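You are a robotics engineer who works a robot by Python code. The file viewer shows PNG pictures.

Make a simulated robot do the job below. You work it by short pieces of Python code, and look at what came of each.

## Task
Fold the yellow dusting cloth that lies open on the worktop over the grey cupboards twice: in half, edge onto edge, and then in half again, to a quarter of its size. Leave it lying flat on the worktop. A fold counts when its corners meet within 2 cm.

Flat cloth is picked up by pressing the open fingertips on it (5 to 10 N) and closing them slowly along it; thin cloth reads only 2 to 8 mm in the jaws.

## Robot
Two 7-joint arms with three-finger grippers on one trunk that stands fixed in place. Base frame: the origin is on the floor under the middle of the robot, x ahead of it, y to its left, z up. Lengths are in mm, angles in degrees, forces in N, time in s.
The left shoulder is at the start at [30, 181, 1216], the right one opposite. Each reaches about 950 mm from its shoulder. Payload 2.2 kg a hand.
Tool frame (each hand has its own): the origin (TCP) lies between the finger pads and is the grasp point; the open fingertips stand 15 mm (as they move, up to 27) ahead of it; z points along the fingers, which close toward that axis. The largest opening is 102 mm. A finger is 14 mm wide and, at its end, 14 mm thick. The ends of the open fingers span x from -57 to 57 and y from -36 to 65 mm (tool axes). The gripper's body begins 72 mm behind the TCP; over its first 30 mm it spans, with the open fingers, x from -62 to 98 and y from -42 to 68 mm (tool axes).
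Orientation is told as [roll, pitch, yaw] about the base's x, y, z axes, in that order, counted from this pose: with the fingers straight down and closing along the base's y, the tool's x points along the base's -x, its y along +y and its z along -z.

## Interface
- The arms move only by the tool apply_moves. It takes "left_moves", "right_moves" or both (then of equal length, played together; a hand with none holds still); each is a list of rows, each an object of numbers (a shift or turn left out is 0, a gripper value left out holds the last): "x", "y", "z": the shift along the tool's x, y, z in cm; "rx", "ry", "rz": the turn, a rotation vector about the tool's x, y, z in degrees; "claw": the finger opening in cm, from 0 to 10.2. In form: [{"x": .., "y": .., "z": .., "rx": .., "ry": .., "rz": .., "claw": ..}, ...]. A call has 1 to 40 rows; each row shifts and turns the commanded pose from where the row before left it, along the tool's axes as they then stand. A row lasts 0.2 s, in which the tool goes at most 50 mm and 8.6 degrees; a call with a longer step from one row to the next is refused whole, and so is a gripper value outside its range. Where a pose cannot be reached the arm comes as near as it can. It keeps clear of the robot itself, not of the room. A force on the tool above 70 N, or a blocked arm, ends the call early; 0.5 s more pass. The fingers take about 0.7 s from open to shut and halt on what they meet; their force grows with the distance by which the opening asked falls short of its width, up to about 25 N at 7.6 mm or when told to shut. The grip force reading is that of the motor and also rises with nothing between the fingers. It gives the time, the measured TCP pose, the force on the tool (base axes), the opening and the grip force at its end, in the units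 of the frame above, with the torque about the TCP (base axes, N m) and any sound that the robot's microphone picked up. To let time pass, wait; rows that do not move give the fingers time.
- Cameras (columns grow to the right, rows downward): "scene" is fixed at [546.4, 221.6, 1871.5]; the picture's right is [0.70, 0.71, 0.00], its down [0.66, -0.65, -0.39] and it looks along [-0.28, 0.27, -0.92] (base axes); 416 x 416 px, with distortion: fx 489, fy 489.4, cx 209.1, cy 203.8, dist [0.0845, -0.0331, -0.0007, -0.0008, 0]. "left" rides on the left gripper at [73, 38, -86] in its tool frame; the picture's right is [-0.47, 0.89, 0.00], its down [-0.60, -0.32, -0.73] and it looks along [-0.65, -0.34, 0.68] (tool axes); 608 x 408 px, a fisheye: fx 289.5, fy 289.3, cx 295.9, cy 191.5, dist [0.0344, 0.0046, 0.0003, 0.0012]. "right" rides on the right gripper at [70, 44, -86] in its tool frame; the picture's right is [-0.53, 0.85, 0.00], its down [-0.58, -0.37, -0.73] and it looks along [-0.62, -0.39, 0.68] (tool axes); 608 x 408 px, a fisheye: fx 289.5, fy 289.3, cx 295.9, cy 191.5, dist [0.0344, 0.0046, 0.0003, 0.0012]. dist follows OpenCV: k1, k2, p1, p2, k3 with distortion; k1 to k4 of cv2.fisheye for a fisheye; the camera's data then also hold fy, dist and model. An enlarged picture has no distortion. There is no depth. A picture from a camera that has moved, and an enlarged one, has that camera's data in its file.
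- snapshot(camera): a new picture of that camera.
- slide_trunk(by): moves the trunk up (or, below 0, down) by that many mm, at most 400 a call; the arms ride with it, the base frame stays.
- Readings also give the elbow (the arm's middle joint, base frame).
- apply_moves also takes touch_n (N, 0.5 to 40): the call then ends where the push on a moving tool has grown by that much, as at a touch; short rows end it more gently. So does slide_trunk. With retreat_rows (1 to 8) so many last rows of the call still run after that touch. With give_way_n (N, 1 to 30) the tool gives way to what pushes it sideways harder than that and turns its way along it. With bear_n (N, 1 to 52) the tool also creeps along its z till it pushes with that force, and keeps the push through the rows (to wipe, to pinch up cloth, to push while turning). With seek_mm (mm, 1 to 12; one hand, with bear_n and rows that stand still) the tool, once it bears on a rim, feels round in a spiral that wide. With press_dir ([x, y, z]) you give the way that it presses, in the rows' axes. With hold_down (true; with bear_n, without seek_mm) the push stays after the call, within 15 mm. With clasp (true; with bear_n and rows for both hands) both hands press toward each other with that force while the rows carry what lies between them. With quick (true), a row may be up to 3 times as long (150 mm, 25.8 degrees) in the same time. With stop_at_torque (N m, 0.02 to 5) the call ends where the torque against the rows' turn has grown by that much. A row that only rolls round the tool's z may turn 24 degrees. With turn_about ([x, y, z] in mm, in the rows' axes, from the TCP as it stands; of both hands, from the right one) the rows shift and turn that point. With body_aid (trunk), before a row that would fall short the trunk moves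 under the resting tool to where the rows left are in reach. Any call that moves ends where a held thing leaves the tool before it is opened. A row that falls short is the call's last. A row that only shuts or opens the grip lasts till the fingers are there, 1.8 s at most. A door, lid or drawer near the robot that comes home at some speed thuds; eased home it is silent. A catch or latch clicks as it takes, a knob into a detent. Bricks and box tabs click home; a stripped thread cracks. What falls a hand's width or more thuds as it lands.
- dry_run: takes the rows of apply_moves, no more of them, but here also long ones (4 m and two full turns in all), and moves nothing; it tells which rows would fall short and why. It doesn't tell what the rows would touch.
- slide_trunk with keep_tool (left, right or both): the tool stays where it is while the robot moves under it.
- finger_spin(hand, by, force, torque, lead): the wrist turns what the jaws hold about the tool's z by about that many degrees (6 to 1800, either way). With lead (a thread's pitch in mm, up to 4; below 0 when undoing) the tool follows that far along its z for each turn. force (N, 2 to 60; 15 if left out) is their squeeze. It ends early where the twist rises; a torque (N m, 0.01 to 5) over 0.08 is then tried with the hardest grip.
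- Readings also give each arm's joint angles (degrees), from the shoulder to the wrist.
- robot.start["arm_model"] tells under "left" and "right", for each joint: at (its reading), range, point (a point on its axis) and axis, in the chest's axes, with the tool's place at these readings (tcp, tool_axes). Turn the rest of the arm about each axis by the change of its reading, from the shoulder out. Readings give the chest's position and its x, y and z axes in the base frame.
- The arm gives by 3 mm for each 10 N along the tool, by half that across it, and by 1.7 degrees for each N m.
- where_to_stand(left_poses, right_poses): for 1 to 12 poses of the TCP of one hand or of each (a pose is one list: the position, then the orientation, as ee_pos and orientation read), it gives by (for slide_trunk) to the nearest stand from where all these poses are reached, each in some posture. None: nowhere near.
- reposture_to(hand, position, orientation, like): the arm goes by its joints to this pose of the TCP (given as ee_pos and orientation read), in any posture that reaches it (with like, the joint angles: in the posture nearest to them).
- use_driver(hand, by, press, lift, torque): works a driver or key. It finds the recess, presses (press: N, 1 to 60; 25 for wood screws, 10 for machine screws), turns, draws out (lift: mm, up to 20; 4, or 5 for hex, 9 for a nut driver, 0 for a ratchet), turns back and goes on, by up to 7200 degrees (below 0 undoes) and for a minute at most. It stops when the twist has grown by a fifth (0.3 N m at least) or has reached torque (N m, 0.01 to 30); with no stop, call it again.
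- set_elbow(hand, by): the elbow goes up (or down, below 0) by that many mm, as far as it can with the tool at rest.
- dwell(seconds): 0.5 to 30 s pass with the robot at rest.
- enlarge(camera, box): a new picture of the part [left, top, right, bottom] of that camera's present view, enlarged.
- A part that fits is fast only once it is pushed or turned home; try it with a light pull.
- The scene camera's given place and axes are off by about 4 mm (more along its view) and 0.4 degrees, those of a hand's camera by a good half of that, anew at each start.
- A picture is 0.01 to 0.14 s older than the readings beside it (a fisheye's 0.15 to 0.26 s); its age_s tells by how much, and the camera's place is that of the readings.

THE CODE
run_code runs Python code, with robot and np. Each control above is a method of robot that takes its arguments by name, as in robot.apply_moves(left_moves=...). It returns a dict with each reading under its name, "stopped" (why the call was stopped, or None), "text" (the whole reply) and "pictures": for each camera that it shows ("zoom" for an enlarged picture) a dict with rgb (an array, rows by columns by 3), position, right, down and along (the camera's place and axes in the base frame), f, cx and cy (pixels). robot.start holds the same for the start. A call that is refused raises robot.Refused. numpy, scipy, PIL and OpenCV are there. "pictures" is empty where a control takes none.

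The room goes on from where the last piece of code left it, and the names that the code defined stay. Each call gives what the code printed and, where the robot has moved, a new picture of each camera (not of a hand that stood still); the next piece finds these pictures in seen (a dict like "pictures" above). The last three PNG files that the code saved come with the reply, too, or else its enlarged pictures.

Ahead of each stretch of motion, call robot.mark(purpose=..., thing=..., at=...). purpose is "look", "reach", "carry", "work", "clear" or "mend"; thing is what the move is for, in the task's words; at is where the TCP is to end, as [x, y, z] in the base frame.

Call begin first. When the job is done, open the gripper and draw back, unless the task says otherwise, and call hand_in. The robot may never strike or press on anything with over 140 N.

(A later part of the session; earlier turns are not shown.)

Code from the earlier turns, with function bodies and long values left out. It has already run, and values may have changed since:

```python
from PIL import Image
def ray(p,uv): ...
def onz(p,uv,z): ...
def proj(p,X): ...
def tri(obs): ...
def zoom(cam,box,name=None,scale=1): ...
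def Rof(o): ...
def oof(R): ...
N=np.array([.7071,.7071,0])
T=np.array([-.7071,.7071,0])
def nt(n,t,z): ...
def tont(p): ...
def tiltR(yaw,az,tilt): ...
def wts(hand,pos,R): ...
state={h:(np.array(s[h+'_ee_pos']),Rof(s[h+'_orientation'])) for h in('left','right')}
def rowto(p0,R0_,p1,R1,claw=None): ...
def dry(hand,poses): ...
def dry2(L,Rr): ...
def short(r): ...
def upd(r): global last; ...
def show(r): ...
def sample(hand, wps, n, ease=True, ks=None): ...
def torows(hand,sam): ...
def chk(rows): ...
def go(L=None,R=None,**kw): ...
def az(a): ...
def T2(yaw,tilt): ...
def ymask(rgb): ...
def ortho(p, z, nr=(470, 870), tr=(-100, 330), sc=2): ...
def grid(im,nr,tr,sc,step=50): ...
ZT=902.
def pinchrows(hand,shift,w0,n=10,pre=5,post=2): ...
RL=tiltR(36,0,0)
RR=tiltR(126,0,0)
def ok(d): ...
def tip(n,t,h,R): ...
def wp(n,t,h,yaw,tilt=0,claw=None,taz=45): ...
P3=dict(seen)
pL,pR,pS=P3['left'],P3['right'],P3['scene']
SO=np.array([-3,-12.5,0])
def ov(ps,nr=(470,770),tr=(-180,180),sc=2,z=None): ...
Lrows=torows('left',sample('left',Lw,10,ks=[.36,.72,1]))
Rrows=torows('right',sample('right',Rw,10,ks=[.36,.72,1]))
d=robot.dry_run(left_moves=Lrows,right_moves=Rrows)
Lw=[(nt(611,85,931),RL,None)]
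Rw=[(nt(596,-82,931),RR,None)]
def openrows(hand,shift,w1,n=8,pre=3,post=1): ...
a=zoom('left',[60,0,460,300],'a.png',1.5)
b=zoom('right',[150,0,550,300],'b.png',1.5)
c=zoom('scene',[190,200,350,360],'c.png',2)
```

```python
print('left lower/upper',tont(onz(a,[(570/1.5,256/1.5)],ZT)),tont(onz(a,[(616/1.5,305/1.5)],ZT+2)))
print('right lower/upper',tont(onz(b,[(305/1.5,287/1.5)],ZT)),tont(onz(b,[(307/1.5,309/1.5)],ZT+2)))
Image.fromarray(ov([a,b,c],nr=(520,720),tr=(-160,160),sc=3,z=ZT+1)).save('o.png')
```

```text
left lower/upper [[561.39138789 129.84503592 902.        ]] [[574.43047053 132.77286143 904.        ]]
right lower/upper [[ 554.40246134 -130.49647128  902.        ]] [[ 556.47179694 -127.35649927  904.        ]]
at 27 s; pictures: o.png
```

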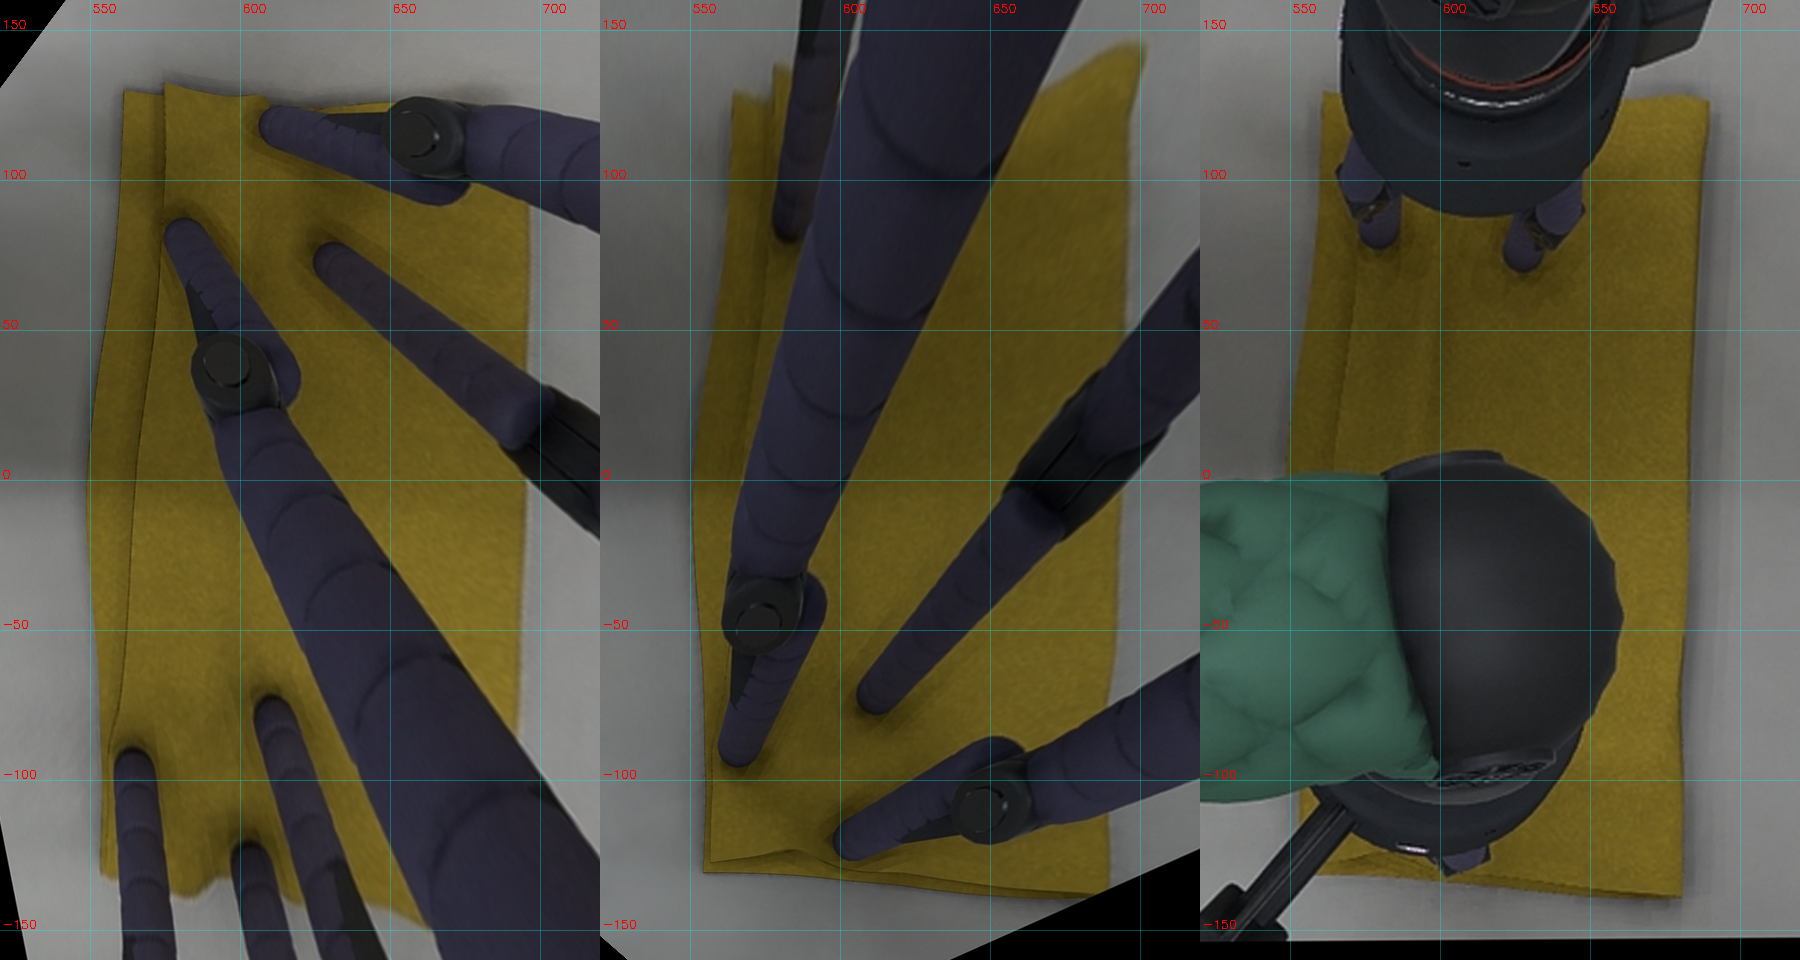

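```python
def sliderows(hand,shift,n=4):
    R=state[hand][1];d=R.T@np.array(shift)/10/n
    return [dict(x=float(d[0]),y=float(d[1])) for _ in range(n)]
robot.mark(purpose='work',thing='yellow dusting cloth: first fold, even up the edges',at=nt(596,94,931).round(0).tolist())
r=go(sliderows('left',-N*10-T*1),None,bear_n=2)
a=zoom('left',[60,0,460,300],'a.png',1.5);b=zoom('right',[150,0,550,300]);c=zoom('scene',[190,200,350,360])
Image.fromarray(ov([a,b,c],nr=(520,720),tr=(-160,160),sc=3,z=ZT+1)).save('o.png')
```

```text
stopped None t 28.4
left [354.6, 489.7, 930.4] nt [597.   95.5 930.4] [-0.1, -0.2, 35.9] F [1.2, 0.1, 1.7] open 39.9 grip 0.0
right [483.6, 352.0, 931.1] nt [590.9 -93.1 931.1] [0.1, -0.2, 126.5] F [0.5, 0.3, 1.3] open 39.4 grip 0.1
at 28 s; pictures: scene, left, a.png, o.png
```

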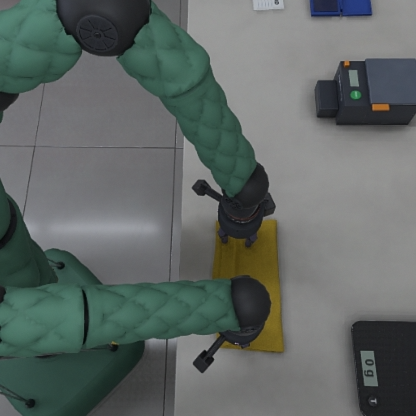

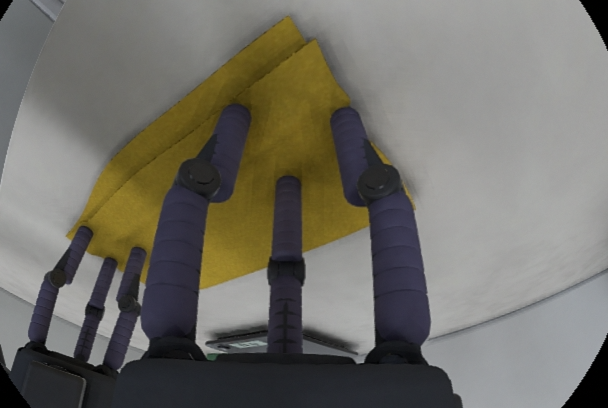

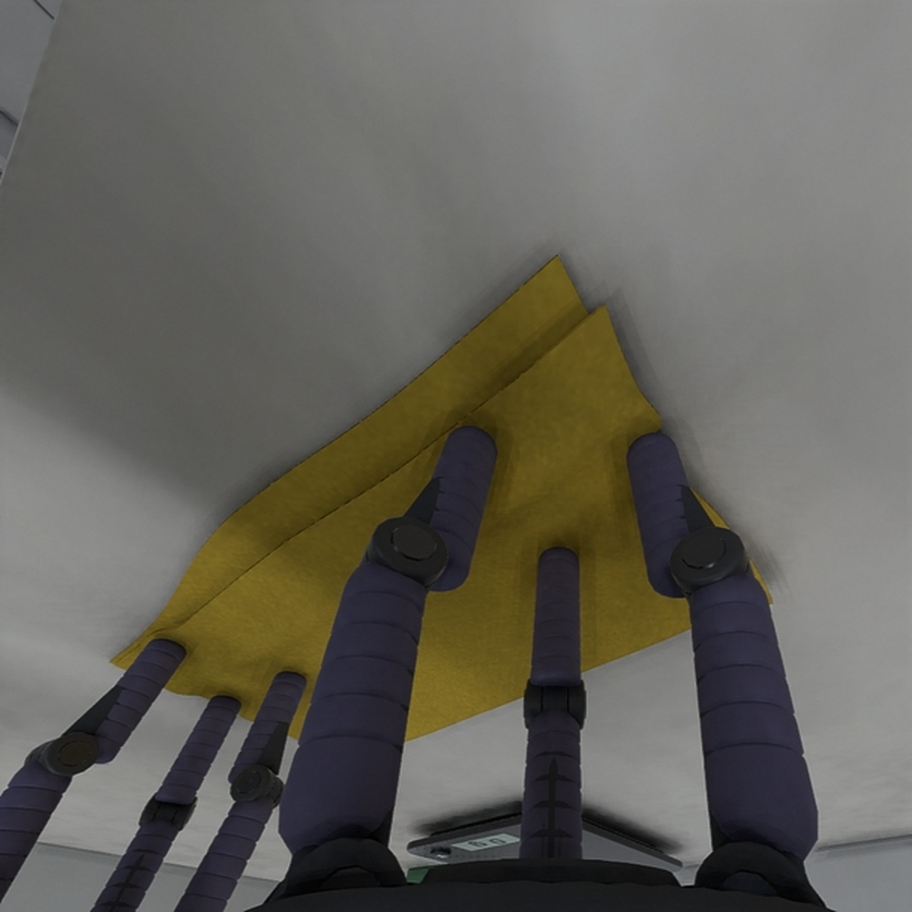

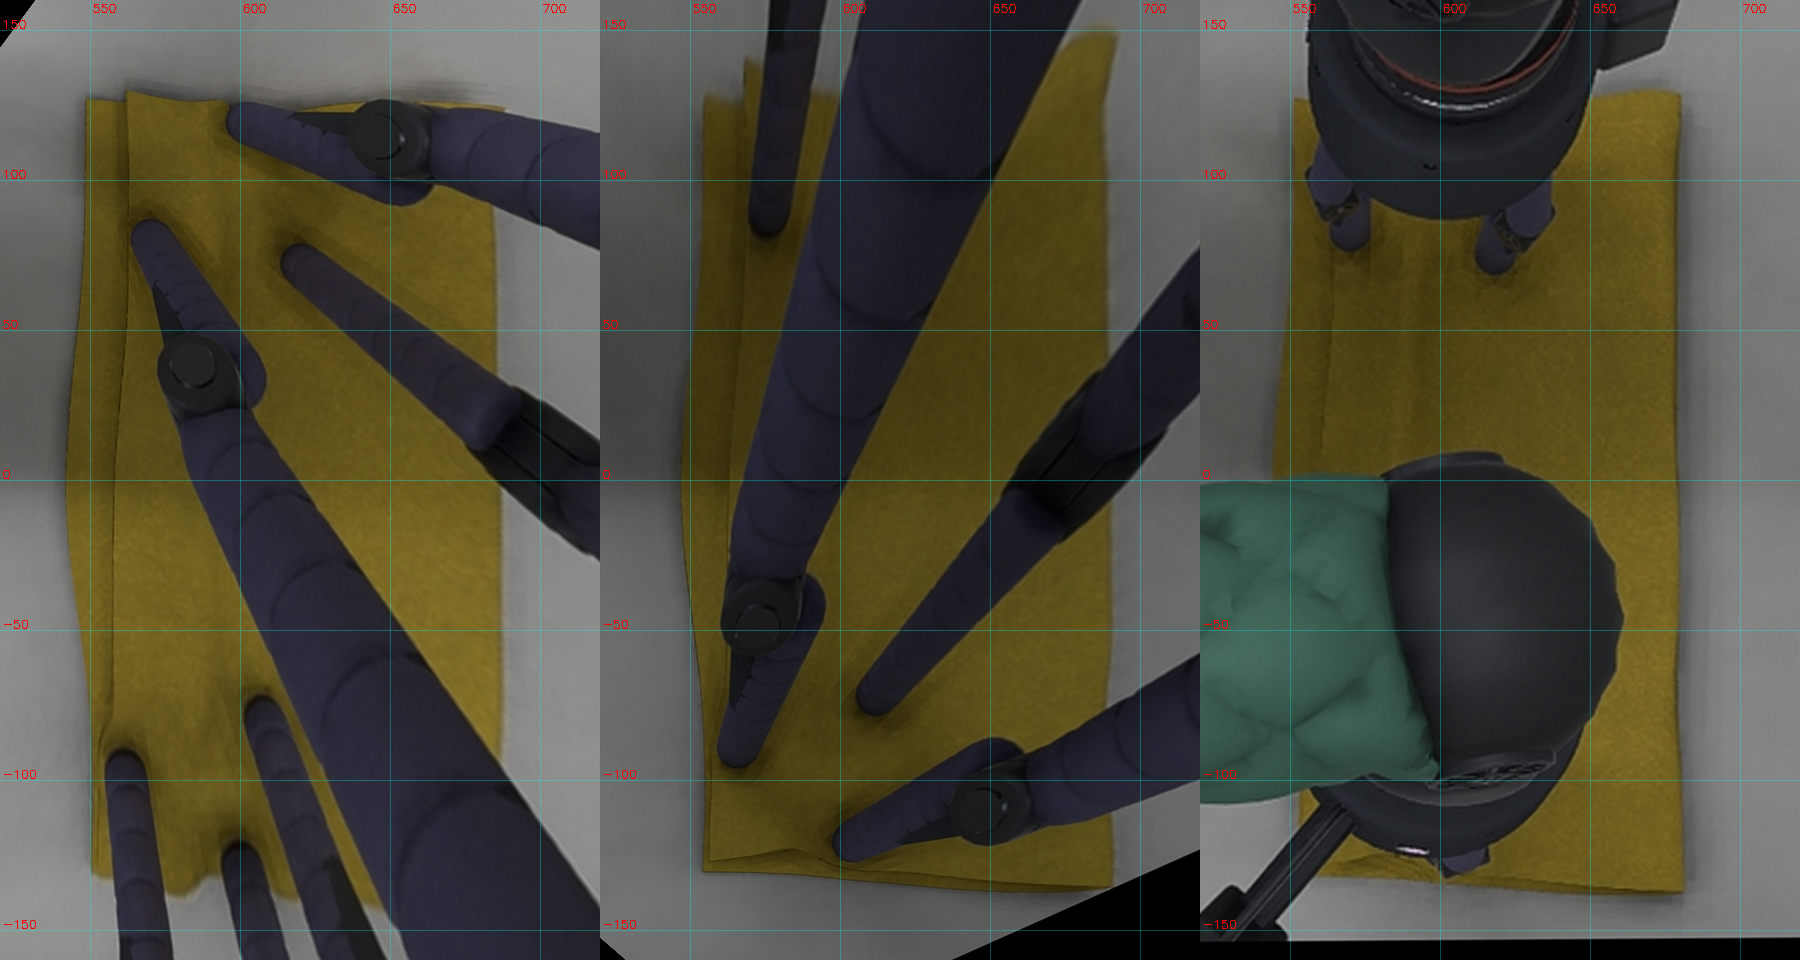

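```python
RL2=tiltR(-45,0,0);RR2=tiltR(135,0,0)
Lw=[(nt(603,88,958),tiltR(30,0,0),None),(nt(660,5,970),tiltR(-10,0,0),None),(nt(679,-101,948),RL2,None)]
Rw=[(nt(589,-93,950),RR,None),(nt(572,-93,955),tiltR(131,0,0),None),(nt(557.5,-93,948),RR2,None)]
Lrows=torows('left',sample('left',Lw,14,ks=[.15,.58,1]));Rrows=torows('right',sample('right',Rw,14,ks=[.15,.58,1]))
print(chk(Lrows),chk(Rrows));d=robot.dry_run(left_moves=Lrows,right_moves=Rrows);print(d['text'])
seq=[(-97,929),(-130,1040),(-175,1160),(-90,1085),(15,1010),(-60,975),(-95,932)]
print(dry2([(w[0],w[1]) for w in Lw]+[(nt(670,t,z),RL2) for t,z in seq],[(w[0],w[1]) for w in Rw]+[(nt(567,t,z),RR2) for t,z in seq])['text'])
```

```text
(np.float64(22.0), np.float64(7.3)) (np.float64(10.4), np.float64(0.9))
every row is in reach
right hand would fall short: row 6, 7, 8 (row 6: the arm would meet the other arm; short by 90.0 mm and 0.0 degrees; another posture of the arm reaches the last pose; with body_aid the robot looks for a place from which the rows are in reach)
at 28 s; pictures: scene
```

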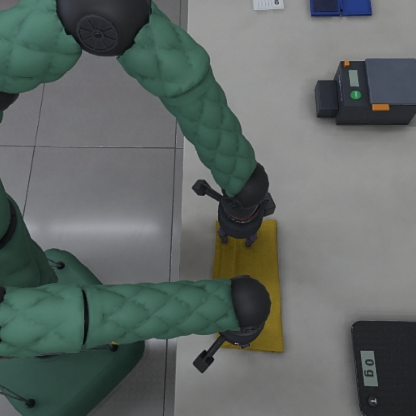

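```python
def fold2(tl,tr,azl,azr,t_top=-175,t_far=15):
    seq=[(-97,2,0),(-120,80,.5),(-150,160,.9),(t_top,235,1),((t_top+t_far)/2-10,160,.8),(t_far,85,.3),(t_far-60,60,.1),(t_far-110,5,0)]
    L=[(w[0],w[1]) for w in Lw]+[wp(670,t,h,-45,tl*k,taz=azl)[:2] for t,h,k in seq]
    R=[(w[0],w[1]) for w in Rw]+[wp(567,t,h,135,tr*k,taz=azr)[:2] for t,h,k in seq]
    return short(dry2(L,R))
for args in [(0,0,0,0,-130,50),(0,10,0,90),(0,15,0,90),(0,20,0,90),(0,15,0,45),(0,15,0,135),(10,10,-45,135),(15,0,-45,0),(10,10,-45,90)]:
    print(args,fold2(*args))
```

```text
(0, 0, 0, 0, -130, 50) left hand would fall short: row 10 (row 10: the arm would meet the other arm; short by 49.0 mm and 0.0 degrees; another posture of the arm reaches the last pose; with bod
(0, 10, 0, 90) OK
(0, 15, 0, 90) OK
(0, 20, 0, 90) OK
(0, 15, 0, 45) OK
(0, 15, 0, 135) OK
(10, 10, -45, 135) OK
(15, 0, -45, 0) OK
(10, 10, -45, 90) OK
at 28 s; pictures: scene
```

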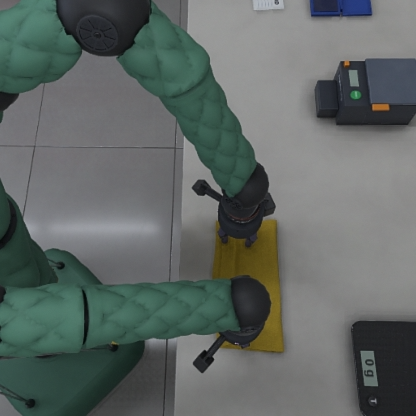

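```python
robot.mark(purpose='reach',thing='yellow dusting cloth, the two corners of its right short edge',at=nt(679,-101,931).round(0).tolist())
r=go(Lrows,Rrows)
a=zoom('left',[100,0,500,300],'a.png',1.5);b=zoom('right',[100,0,500,300],'b.png',1.5);c=zoom('scene',[190,200,350,360])
Image.fromarray(ov([a,b,c],nr=(520,720),tr=(-160,160),sc=3,z=ZT+1)).save('o.png')
```

```text
stopped None t 31.7
left [550.1, 408.1, 947.2] nt [ 677.5 -100.4  947.2] [-0.1, 0.1, -44.9] F [-0.6, -0.2, -0.6] open 39.9 grip 0.1
right [460.5, 328.5, 945.0] nt [557.9 -93.3 945. ] [0.1, 0.2, 134.5] F [0.6, -0.9, -0.4] open 40.0 grip 0.0
at 32 s; pictures: scene, right, left, a.png, b.png, o.png
```

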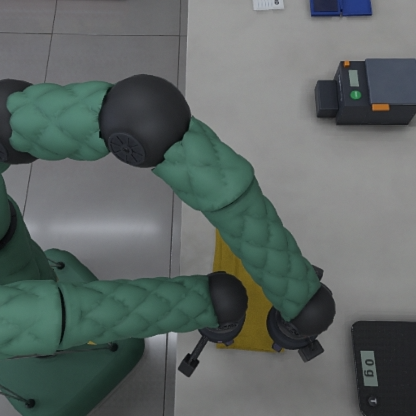

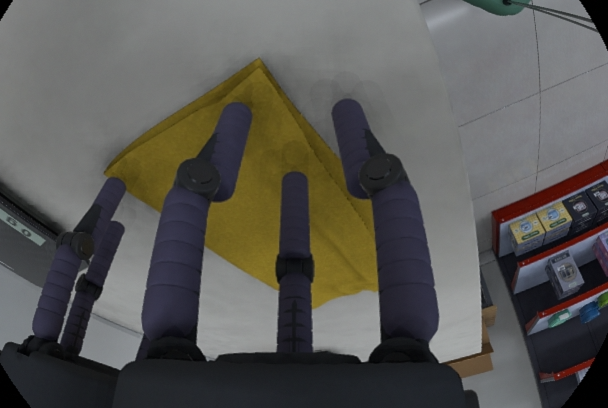

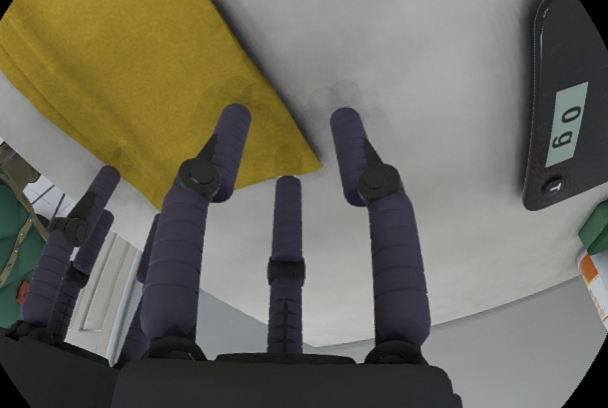

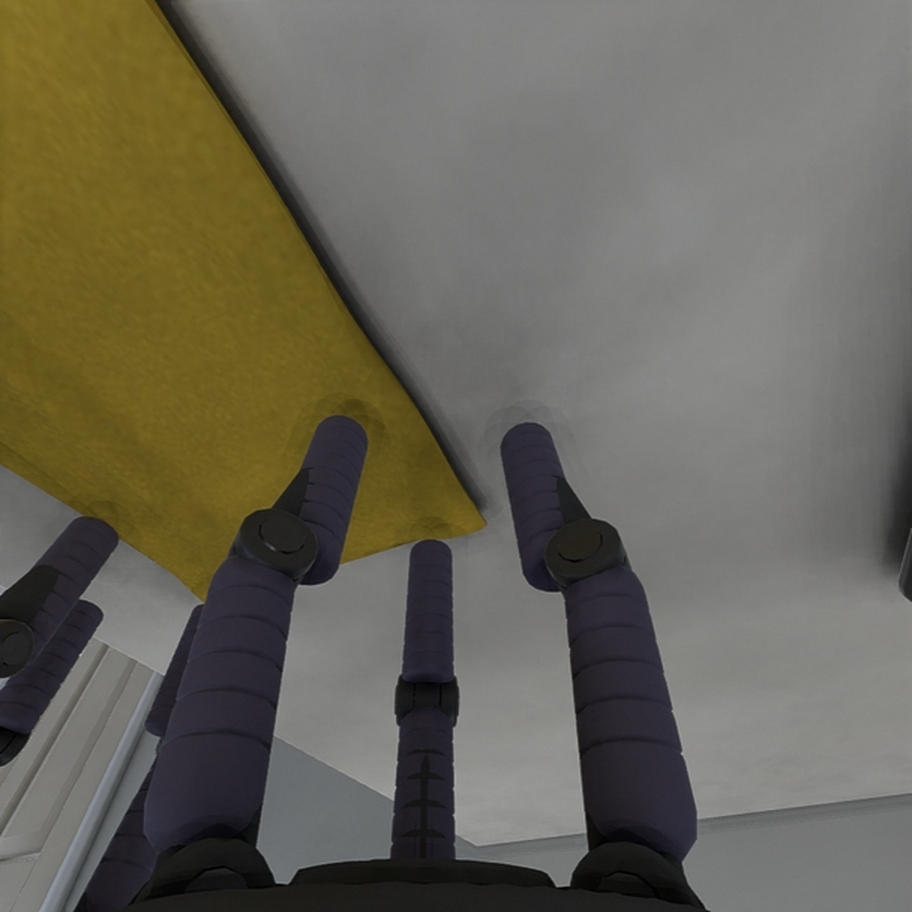

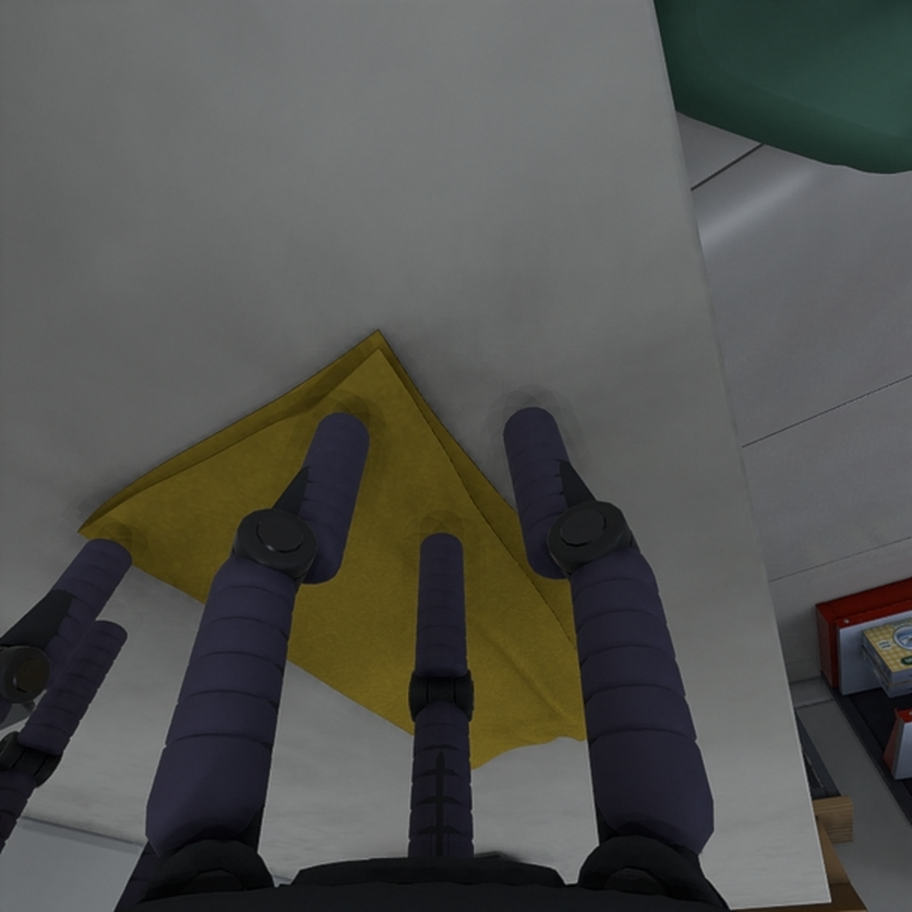

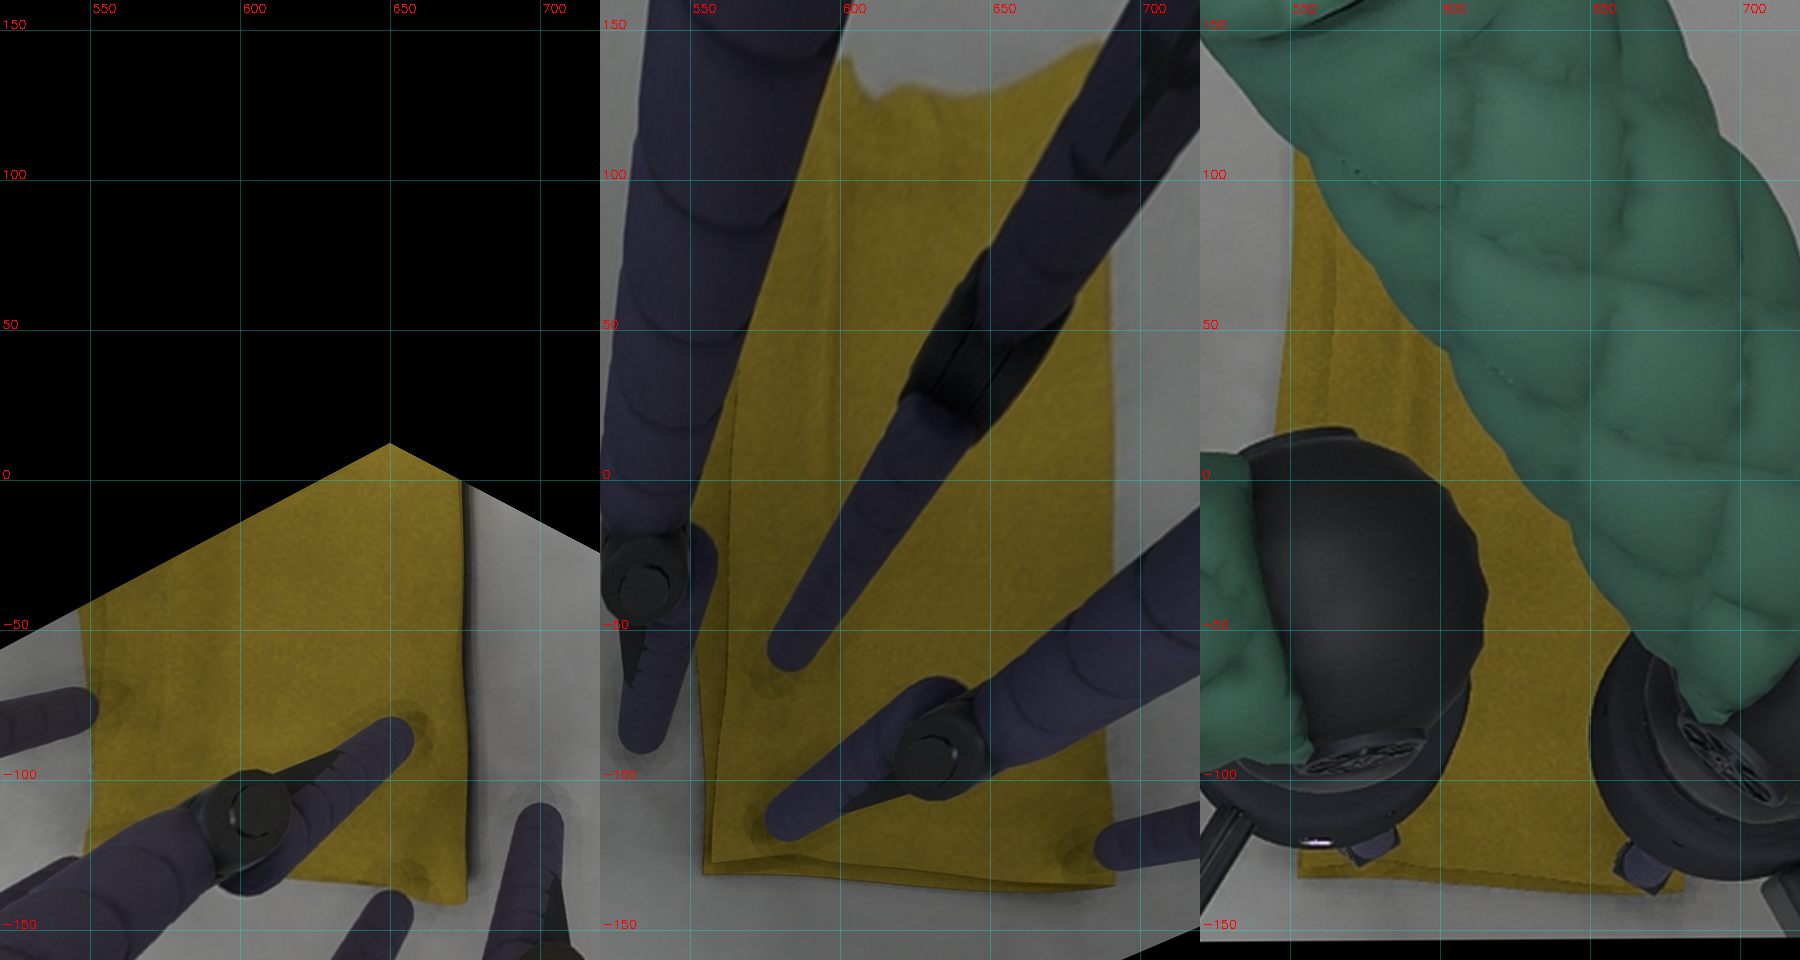

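```python
X,e=tri([(a,(487/1.5,523/1.5)),(b,(77/1.5,529/1.5))]);print(tont(X),e)
Lw=[(nt(675.5,-100.5,934),RL2,None)];Rw=[(nt(560,-93,934),RR2,None)]
def fold2(nl,nr,tr,azr,t_top=-175,t_far=15,kfar=.5):
    seq=[(-97,0,0),(-120,80,.6),(-150,160,.9),(t_top,235,1),((t_top+t_far)/2-10,160,.8),(t_far,85,kfar),(t_far-60,60,kfar/2),(t_far-110,5,0)]
    L=[(w[0],w[1]) for w in Lw]+[wp(nl,t,h,-45)[:2] for t,h,k in seq]
    R=[(w[0],w[1]) for w in Rw]+[wp(nr,t,h,135,tr*k,taz=azr)[:2] for t,h,k in seq]
    return short(dry2(L,R))
for nl,nr in ((667,568),(665,570),(663,572)):
    print(nl-nr,fold2(nl,nr,15,90),fold2(nl,nr,20,70))
```

```text
[ 678.59548377 -135.9940443   910.13431197] [np.float64(1.7485893150940066), np.float64(1.748589315093933)]
99 OK OK
95 OK OK
91 OK OK
at 32 s; pictures: scene
```

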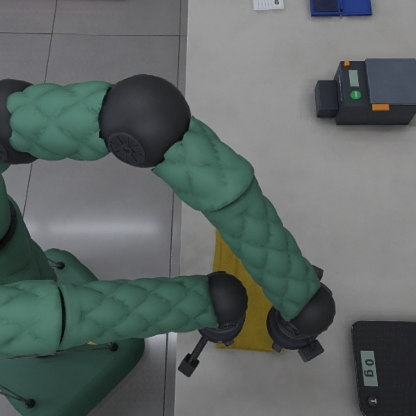

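```python
robot.mark(purpose='work',thing='yellow dusting cloth: pinch up both layers at the right short edge',at=nt(667,-100,928).round(0).tolist())
Lw=[(nt(675.5,-100.5,932),RL2,None)];Rw=[(nt(560,-93,932),RR2,None)]
r=go(torows('left',sample('left',Lw,3)),torows('right',sample('right',Rw,3)))
r=go(pinchrows('left',-N*9,4.2,pre=5,post=3),pinchrows('right',N*9,4.2,pre=5,post=3),bear_n=7)
a=zoom('left',[160,20,400,260],'a.png',1.5);b=zoom('right',[160,20,400,260],'b.png',1.5);c=zoom('scene',[190,200,350,360],'c.png',2)
```

```text
stopped None t 32.8
left [549.4, 406.3, 932.3] nt [ 675.8 -101.2  932.3] [-0.1, 0.1, -44.9] F [-0.1, -0.3, -1.3] open 39.9 grip 0.0
right [462.9, 329.7, 932.6] nt [560.4 -94.2 932.6] [-0.3, 0.2, 135.1] F [0.1, 0.2, -0.4] open 40.0 grip 0.0
stopped None t 48.6
left [544.4, 401.9, 928.1] nt [ 669.1 -100.8  928.1] [0.2, 0.0, -44.8] F [0.3, 0.5, 6.9] open 4.6 grip 10.7
right [468.2, 338.0, 928.3] nt [570.1 -92.1 928.3] [-0.5, -0.2, 135.1] F [-0.9, 0.6, 7.4] open 4.4 grip 8.5
at 49 s; pictures: scene, right, left, a.png, b.png, c.png
```

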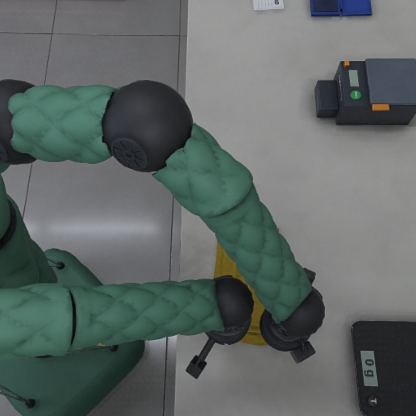

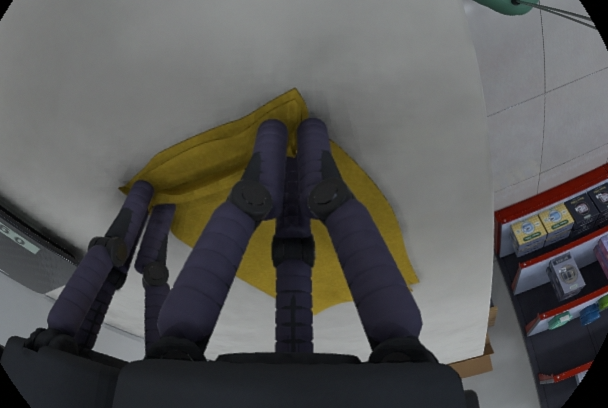

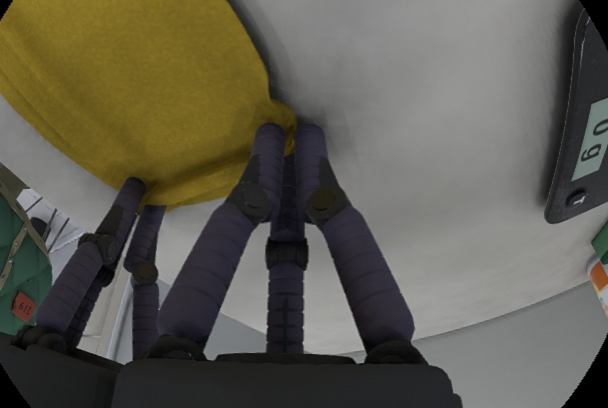

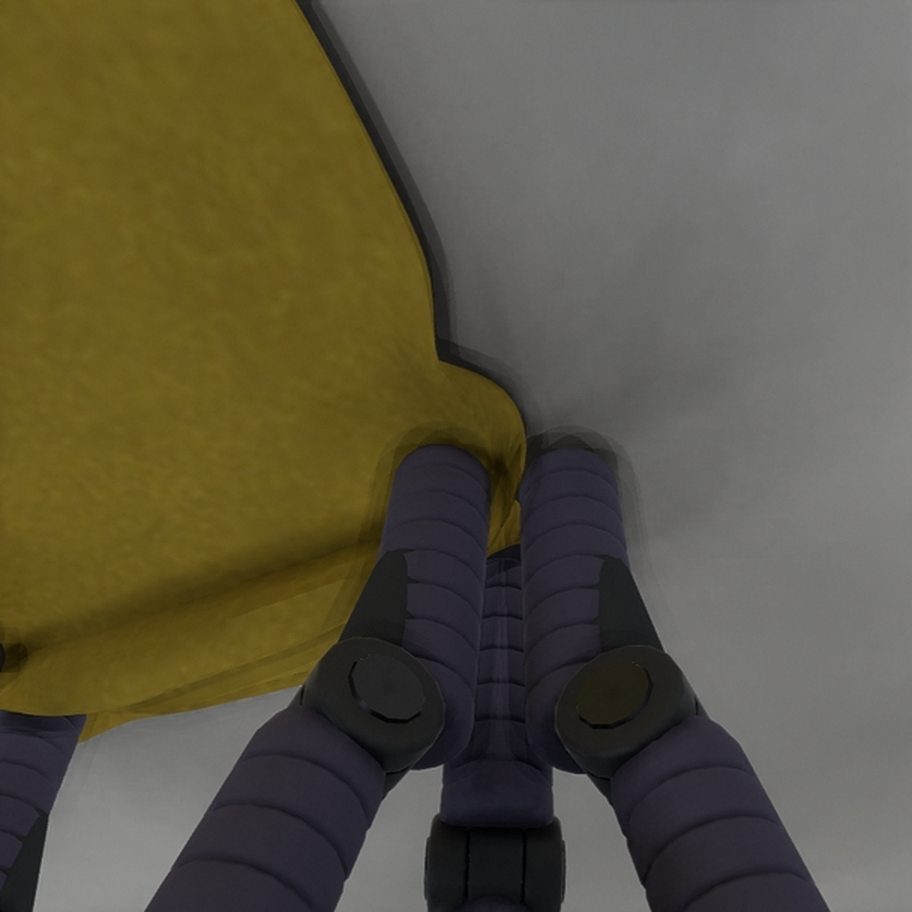

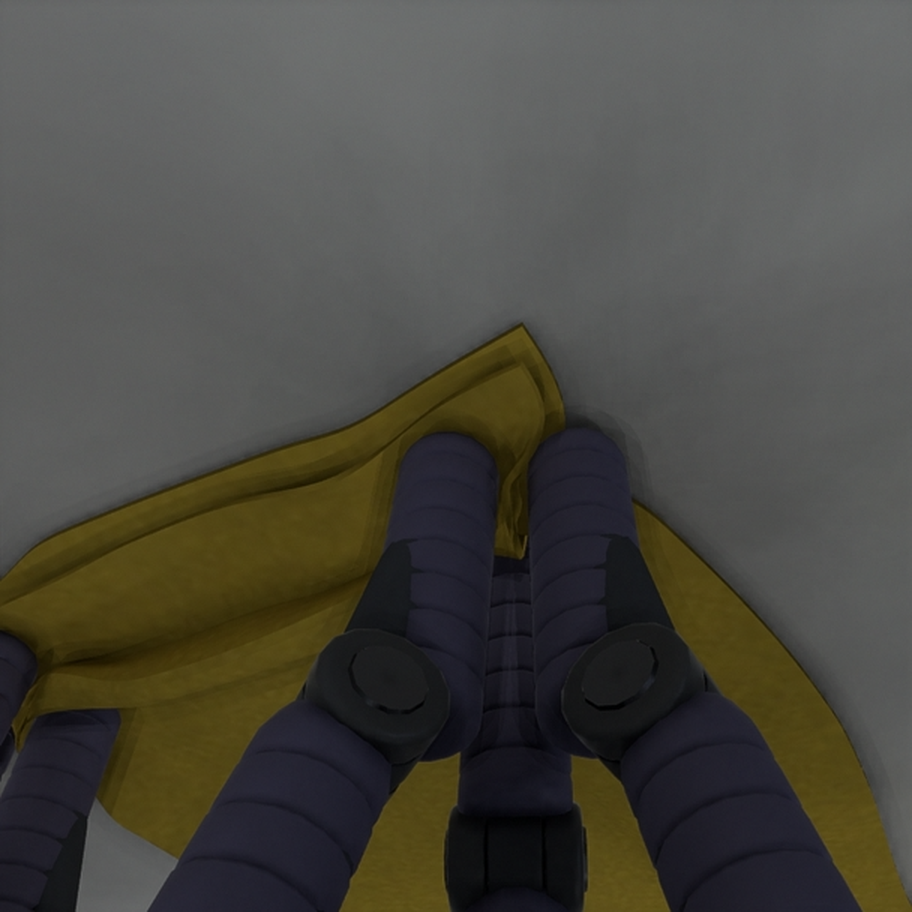

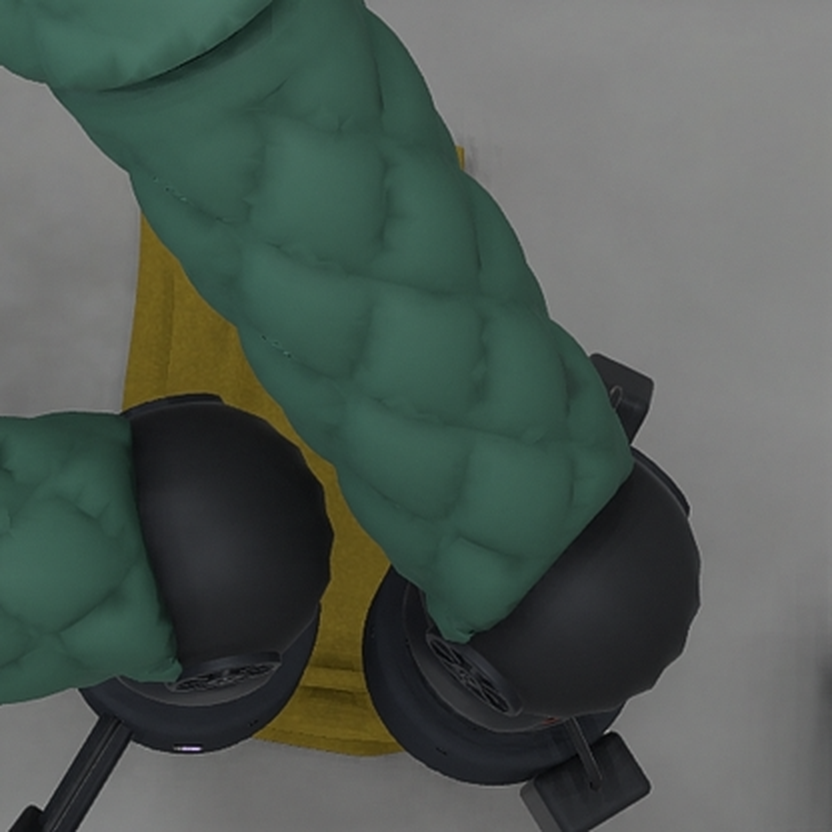

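```python
print(r['text'])
NL,NR=668,570.5
Lw=[wp(NL,-102,20,-45),wp(NL,-110,60,-45)]
Rw=[wp(NR,-95,20,135,4,taz=80),wp(NR,-106,60,135,11,taz=80)]
Lrows=torows('left',sample('left',Lw,5,ks=[.35,1]));Rrows=torows('right',sample('right',Rw,5,ks=[.35,1]))
print(chk(Lrows),chk(Rrows));d=robot.dry_run(left_moves=Lrows,right_moves=Rrows);print(d['text'])
if ok(d):
    robot.mark(purpose='work',thing='yellow dusting cloth: second fold, lift by the short edge',at=wp(NL,-175,235,-45)[0].round(0).tolist())
    r=go(Lrows,Rrows)
    a=zoom('left',[60,0,420,280],'a.png',1.5);b=zoom('right',[100,20,460,300],'b.png',1.5);c=zoom('scene',[190,220,350,380],'c.png',2)
```

```text
t: 48.6
left_ee_pos: [544.4, 401.9, 928.1]
left_orientation: [0.2, 0.0, -44.8]
left_contact_force: [0.3, 0.5, 6.9]
left_mean force: [0.27, 0.9, 6.67]
left_torque: [0.02, -0.02, 0.01]
left_opening: 4.6
left_grasp_force: 10.7
left_joint angles: [23.5, 38.9, 10.7, 85.1, -29.1, 40.4, -46.8]
left_elbow: [291.2, 368.8, 1400.2]
right_ee_pos: [468.2, 338.0, 928.3]
right_orientation: [-0.5, -0.2, 135.1]
right_contact_force: [-0.9, 0.6, 7.4]
right_mean force: [-0.19, -0.19, 6.72]
right_torque: [-0.01, -0.05, -0.01]
right_opening: 4.4
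right_grasp_force: 8.5
right_joint angles: [-46.8, 78.9, 11.2, 46.6, -15.9, 58.2, -78.1]
right_elbow: [284.4, 74.0, 1305.8]
left joints allow a turn about the tool's z of: [120.0, -220.0]
right joints allow a turn about the tool's z of: [250.0, -90.0]
trunk travel left (down, up): [-300.0, 240.0]
chest position: [2.3, 2.7, 1214.4]
chest axes: [[1.0, 0.0, -0.0025], [0.0, 1.0, -0.0022], [0.0025, 0.0022, 1.0]]
(np.float64(16.1), np.float64(0.2)) (np.float64(16.4), np.float64(2.9))
every row is in reach
stopped None t 50.2
left [549.3, 393.9, 981.5] nt [ 666.9 -109.9  981.5] [-0.1, 0.1, -45.4] F [-0.3, -0.1, 0.1] open 4.4 grip 10.3
right [477.1, 321.3, 980.2] nt [ 564.5 -110.2  980.2] [-8.6, -6.3, 135.5] F [0.5, -0.2, 1.0] open 4.4 grip 8.4
at 52 s; pictures: scene, right, left, a.png, b.png, c.png
```

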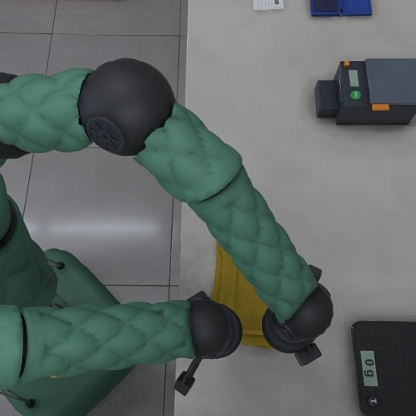

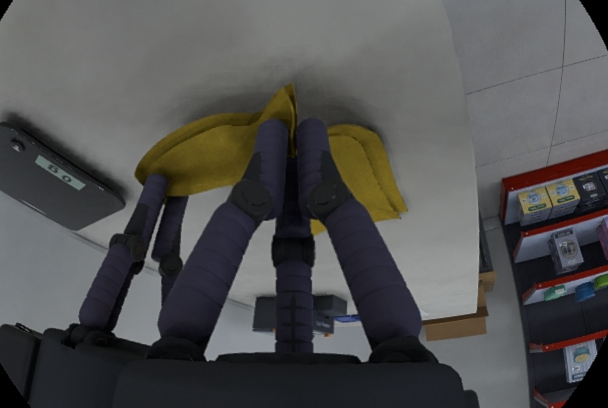

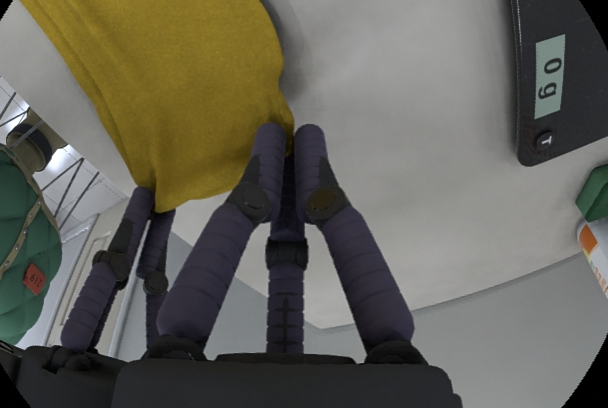

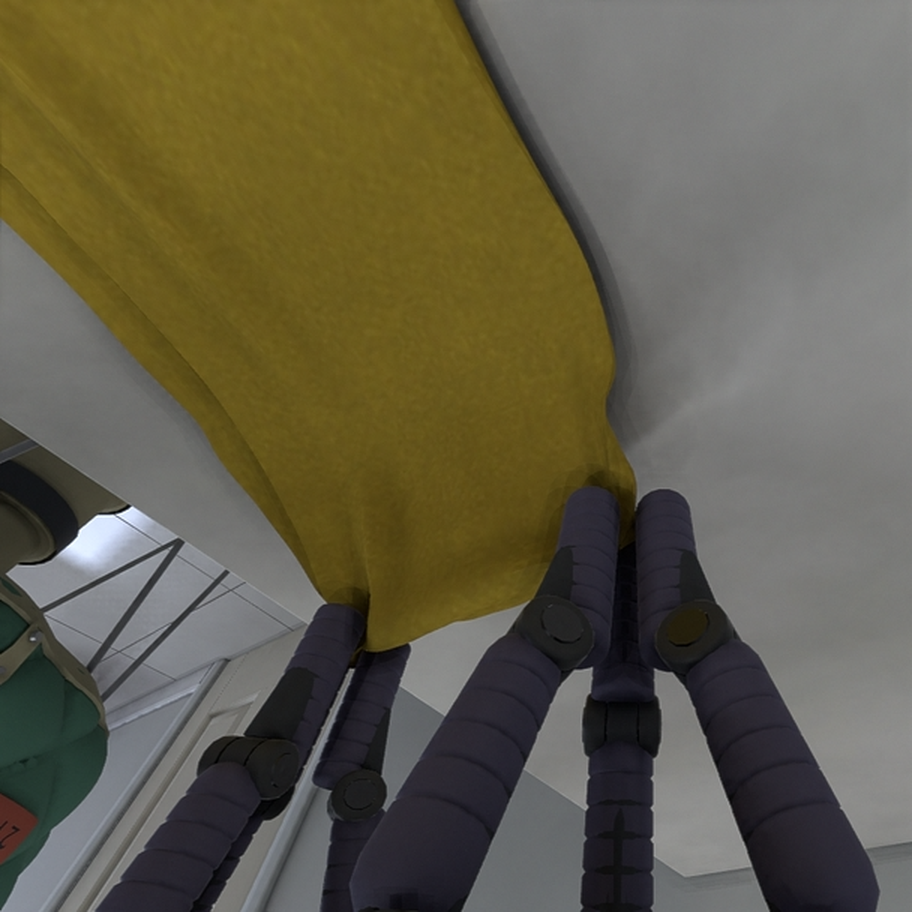

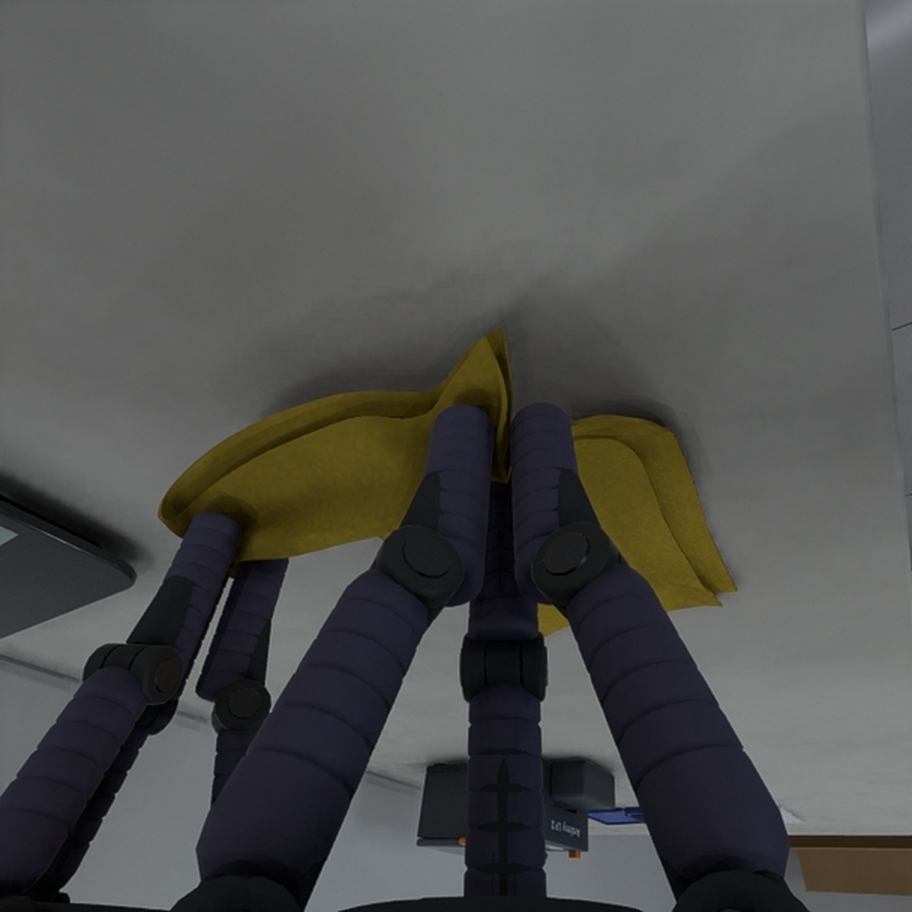

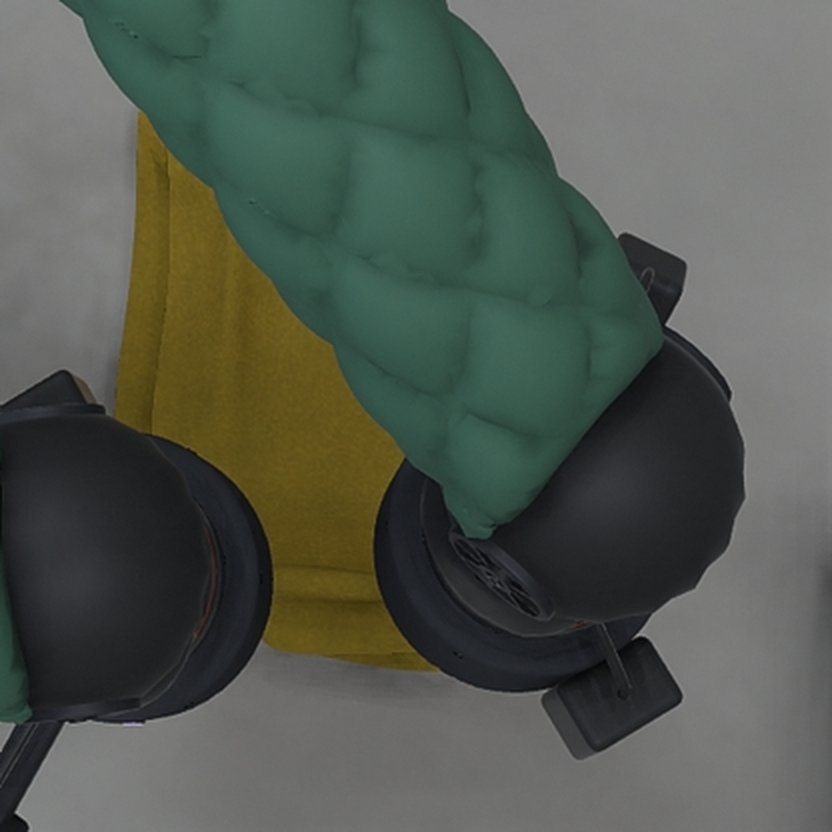

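```python
Lw=[wp(NL,-140,145,-45),wp(NL,-175,232,-45)]
Rw=[wp(NR,-138,145,135,15,taz=80),wp(NR,-175,228,135,16,taz=80)]
Lrows=torows('left',sample('left',Lw,11,ks=[.5,1]));Rrows=torows('right',sample('right',Rw,11,ks=[.5,1]))
print(chk(Lrows),chk(Rrows));d=robot.dry_run(left_moves=Lrows,right_moves=Rrows);print(d['text'])
if ok(d):
    r=go(Lrows,Rrows)
    a=zoom('left',[60,0,420,280],'a.png',1.5);b=zoom('right',[100,0,460,280],'b.png',1.5)
```

```text
(np.float64(19.7), np.float64(0.1)) (np.float64(20.1), np.float64(0.9))
every row is in reach
stopped None t 57.8
left [597.5, 349.3, 1161.6] nt [ 669.5 -175.5 1161.6] [-0.1, 0.0, -44.8] F [-0.4, -1.1, 0.4] open 4.4 grip 9.9
right [525.6, 274.6, 1155.6] nt [ 565.8 -177.5 1155.6] [-13.3, -9.2, 136.2] F [0.5, 0.4, -0.4] open 4.0 grip 7.2
at 59 s; pictures: scene, right, left, a.png, b.png
```

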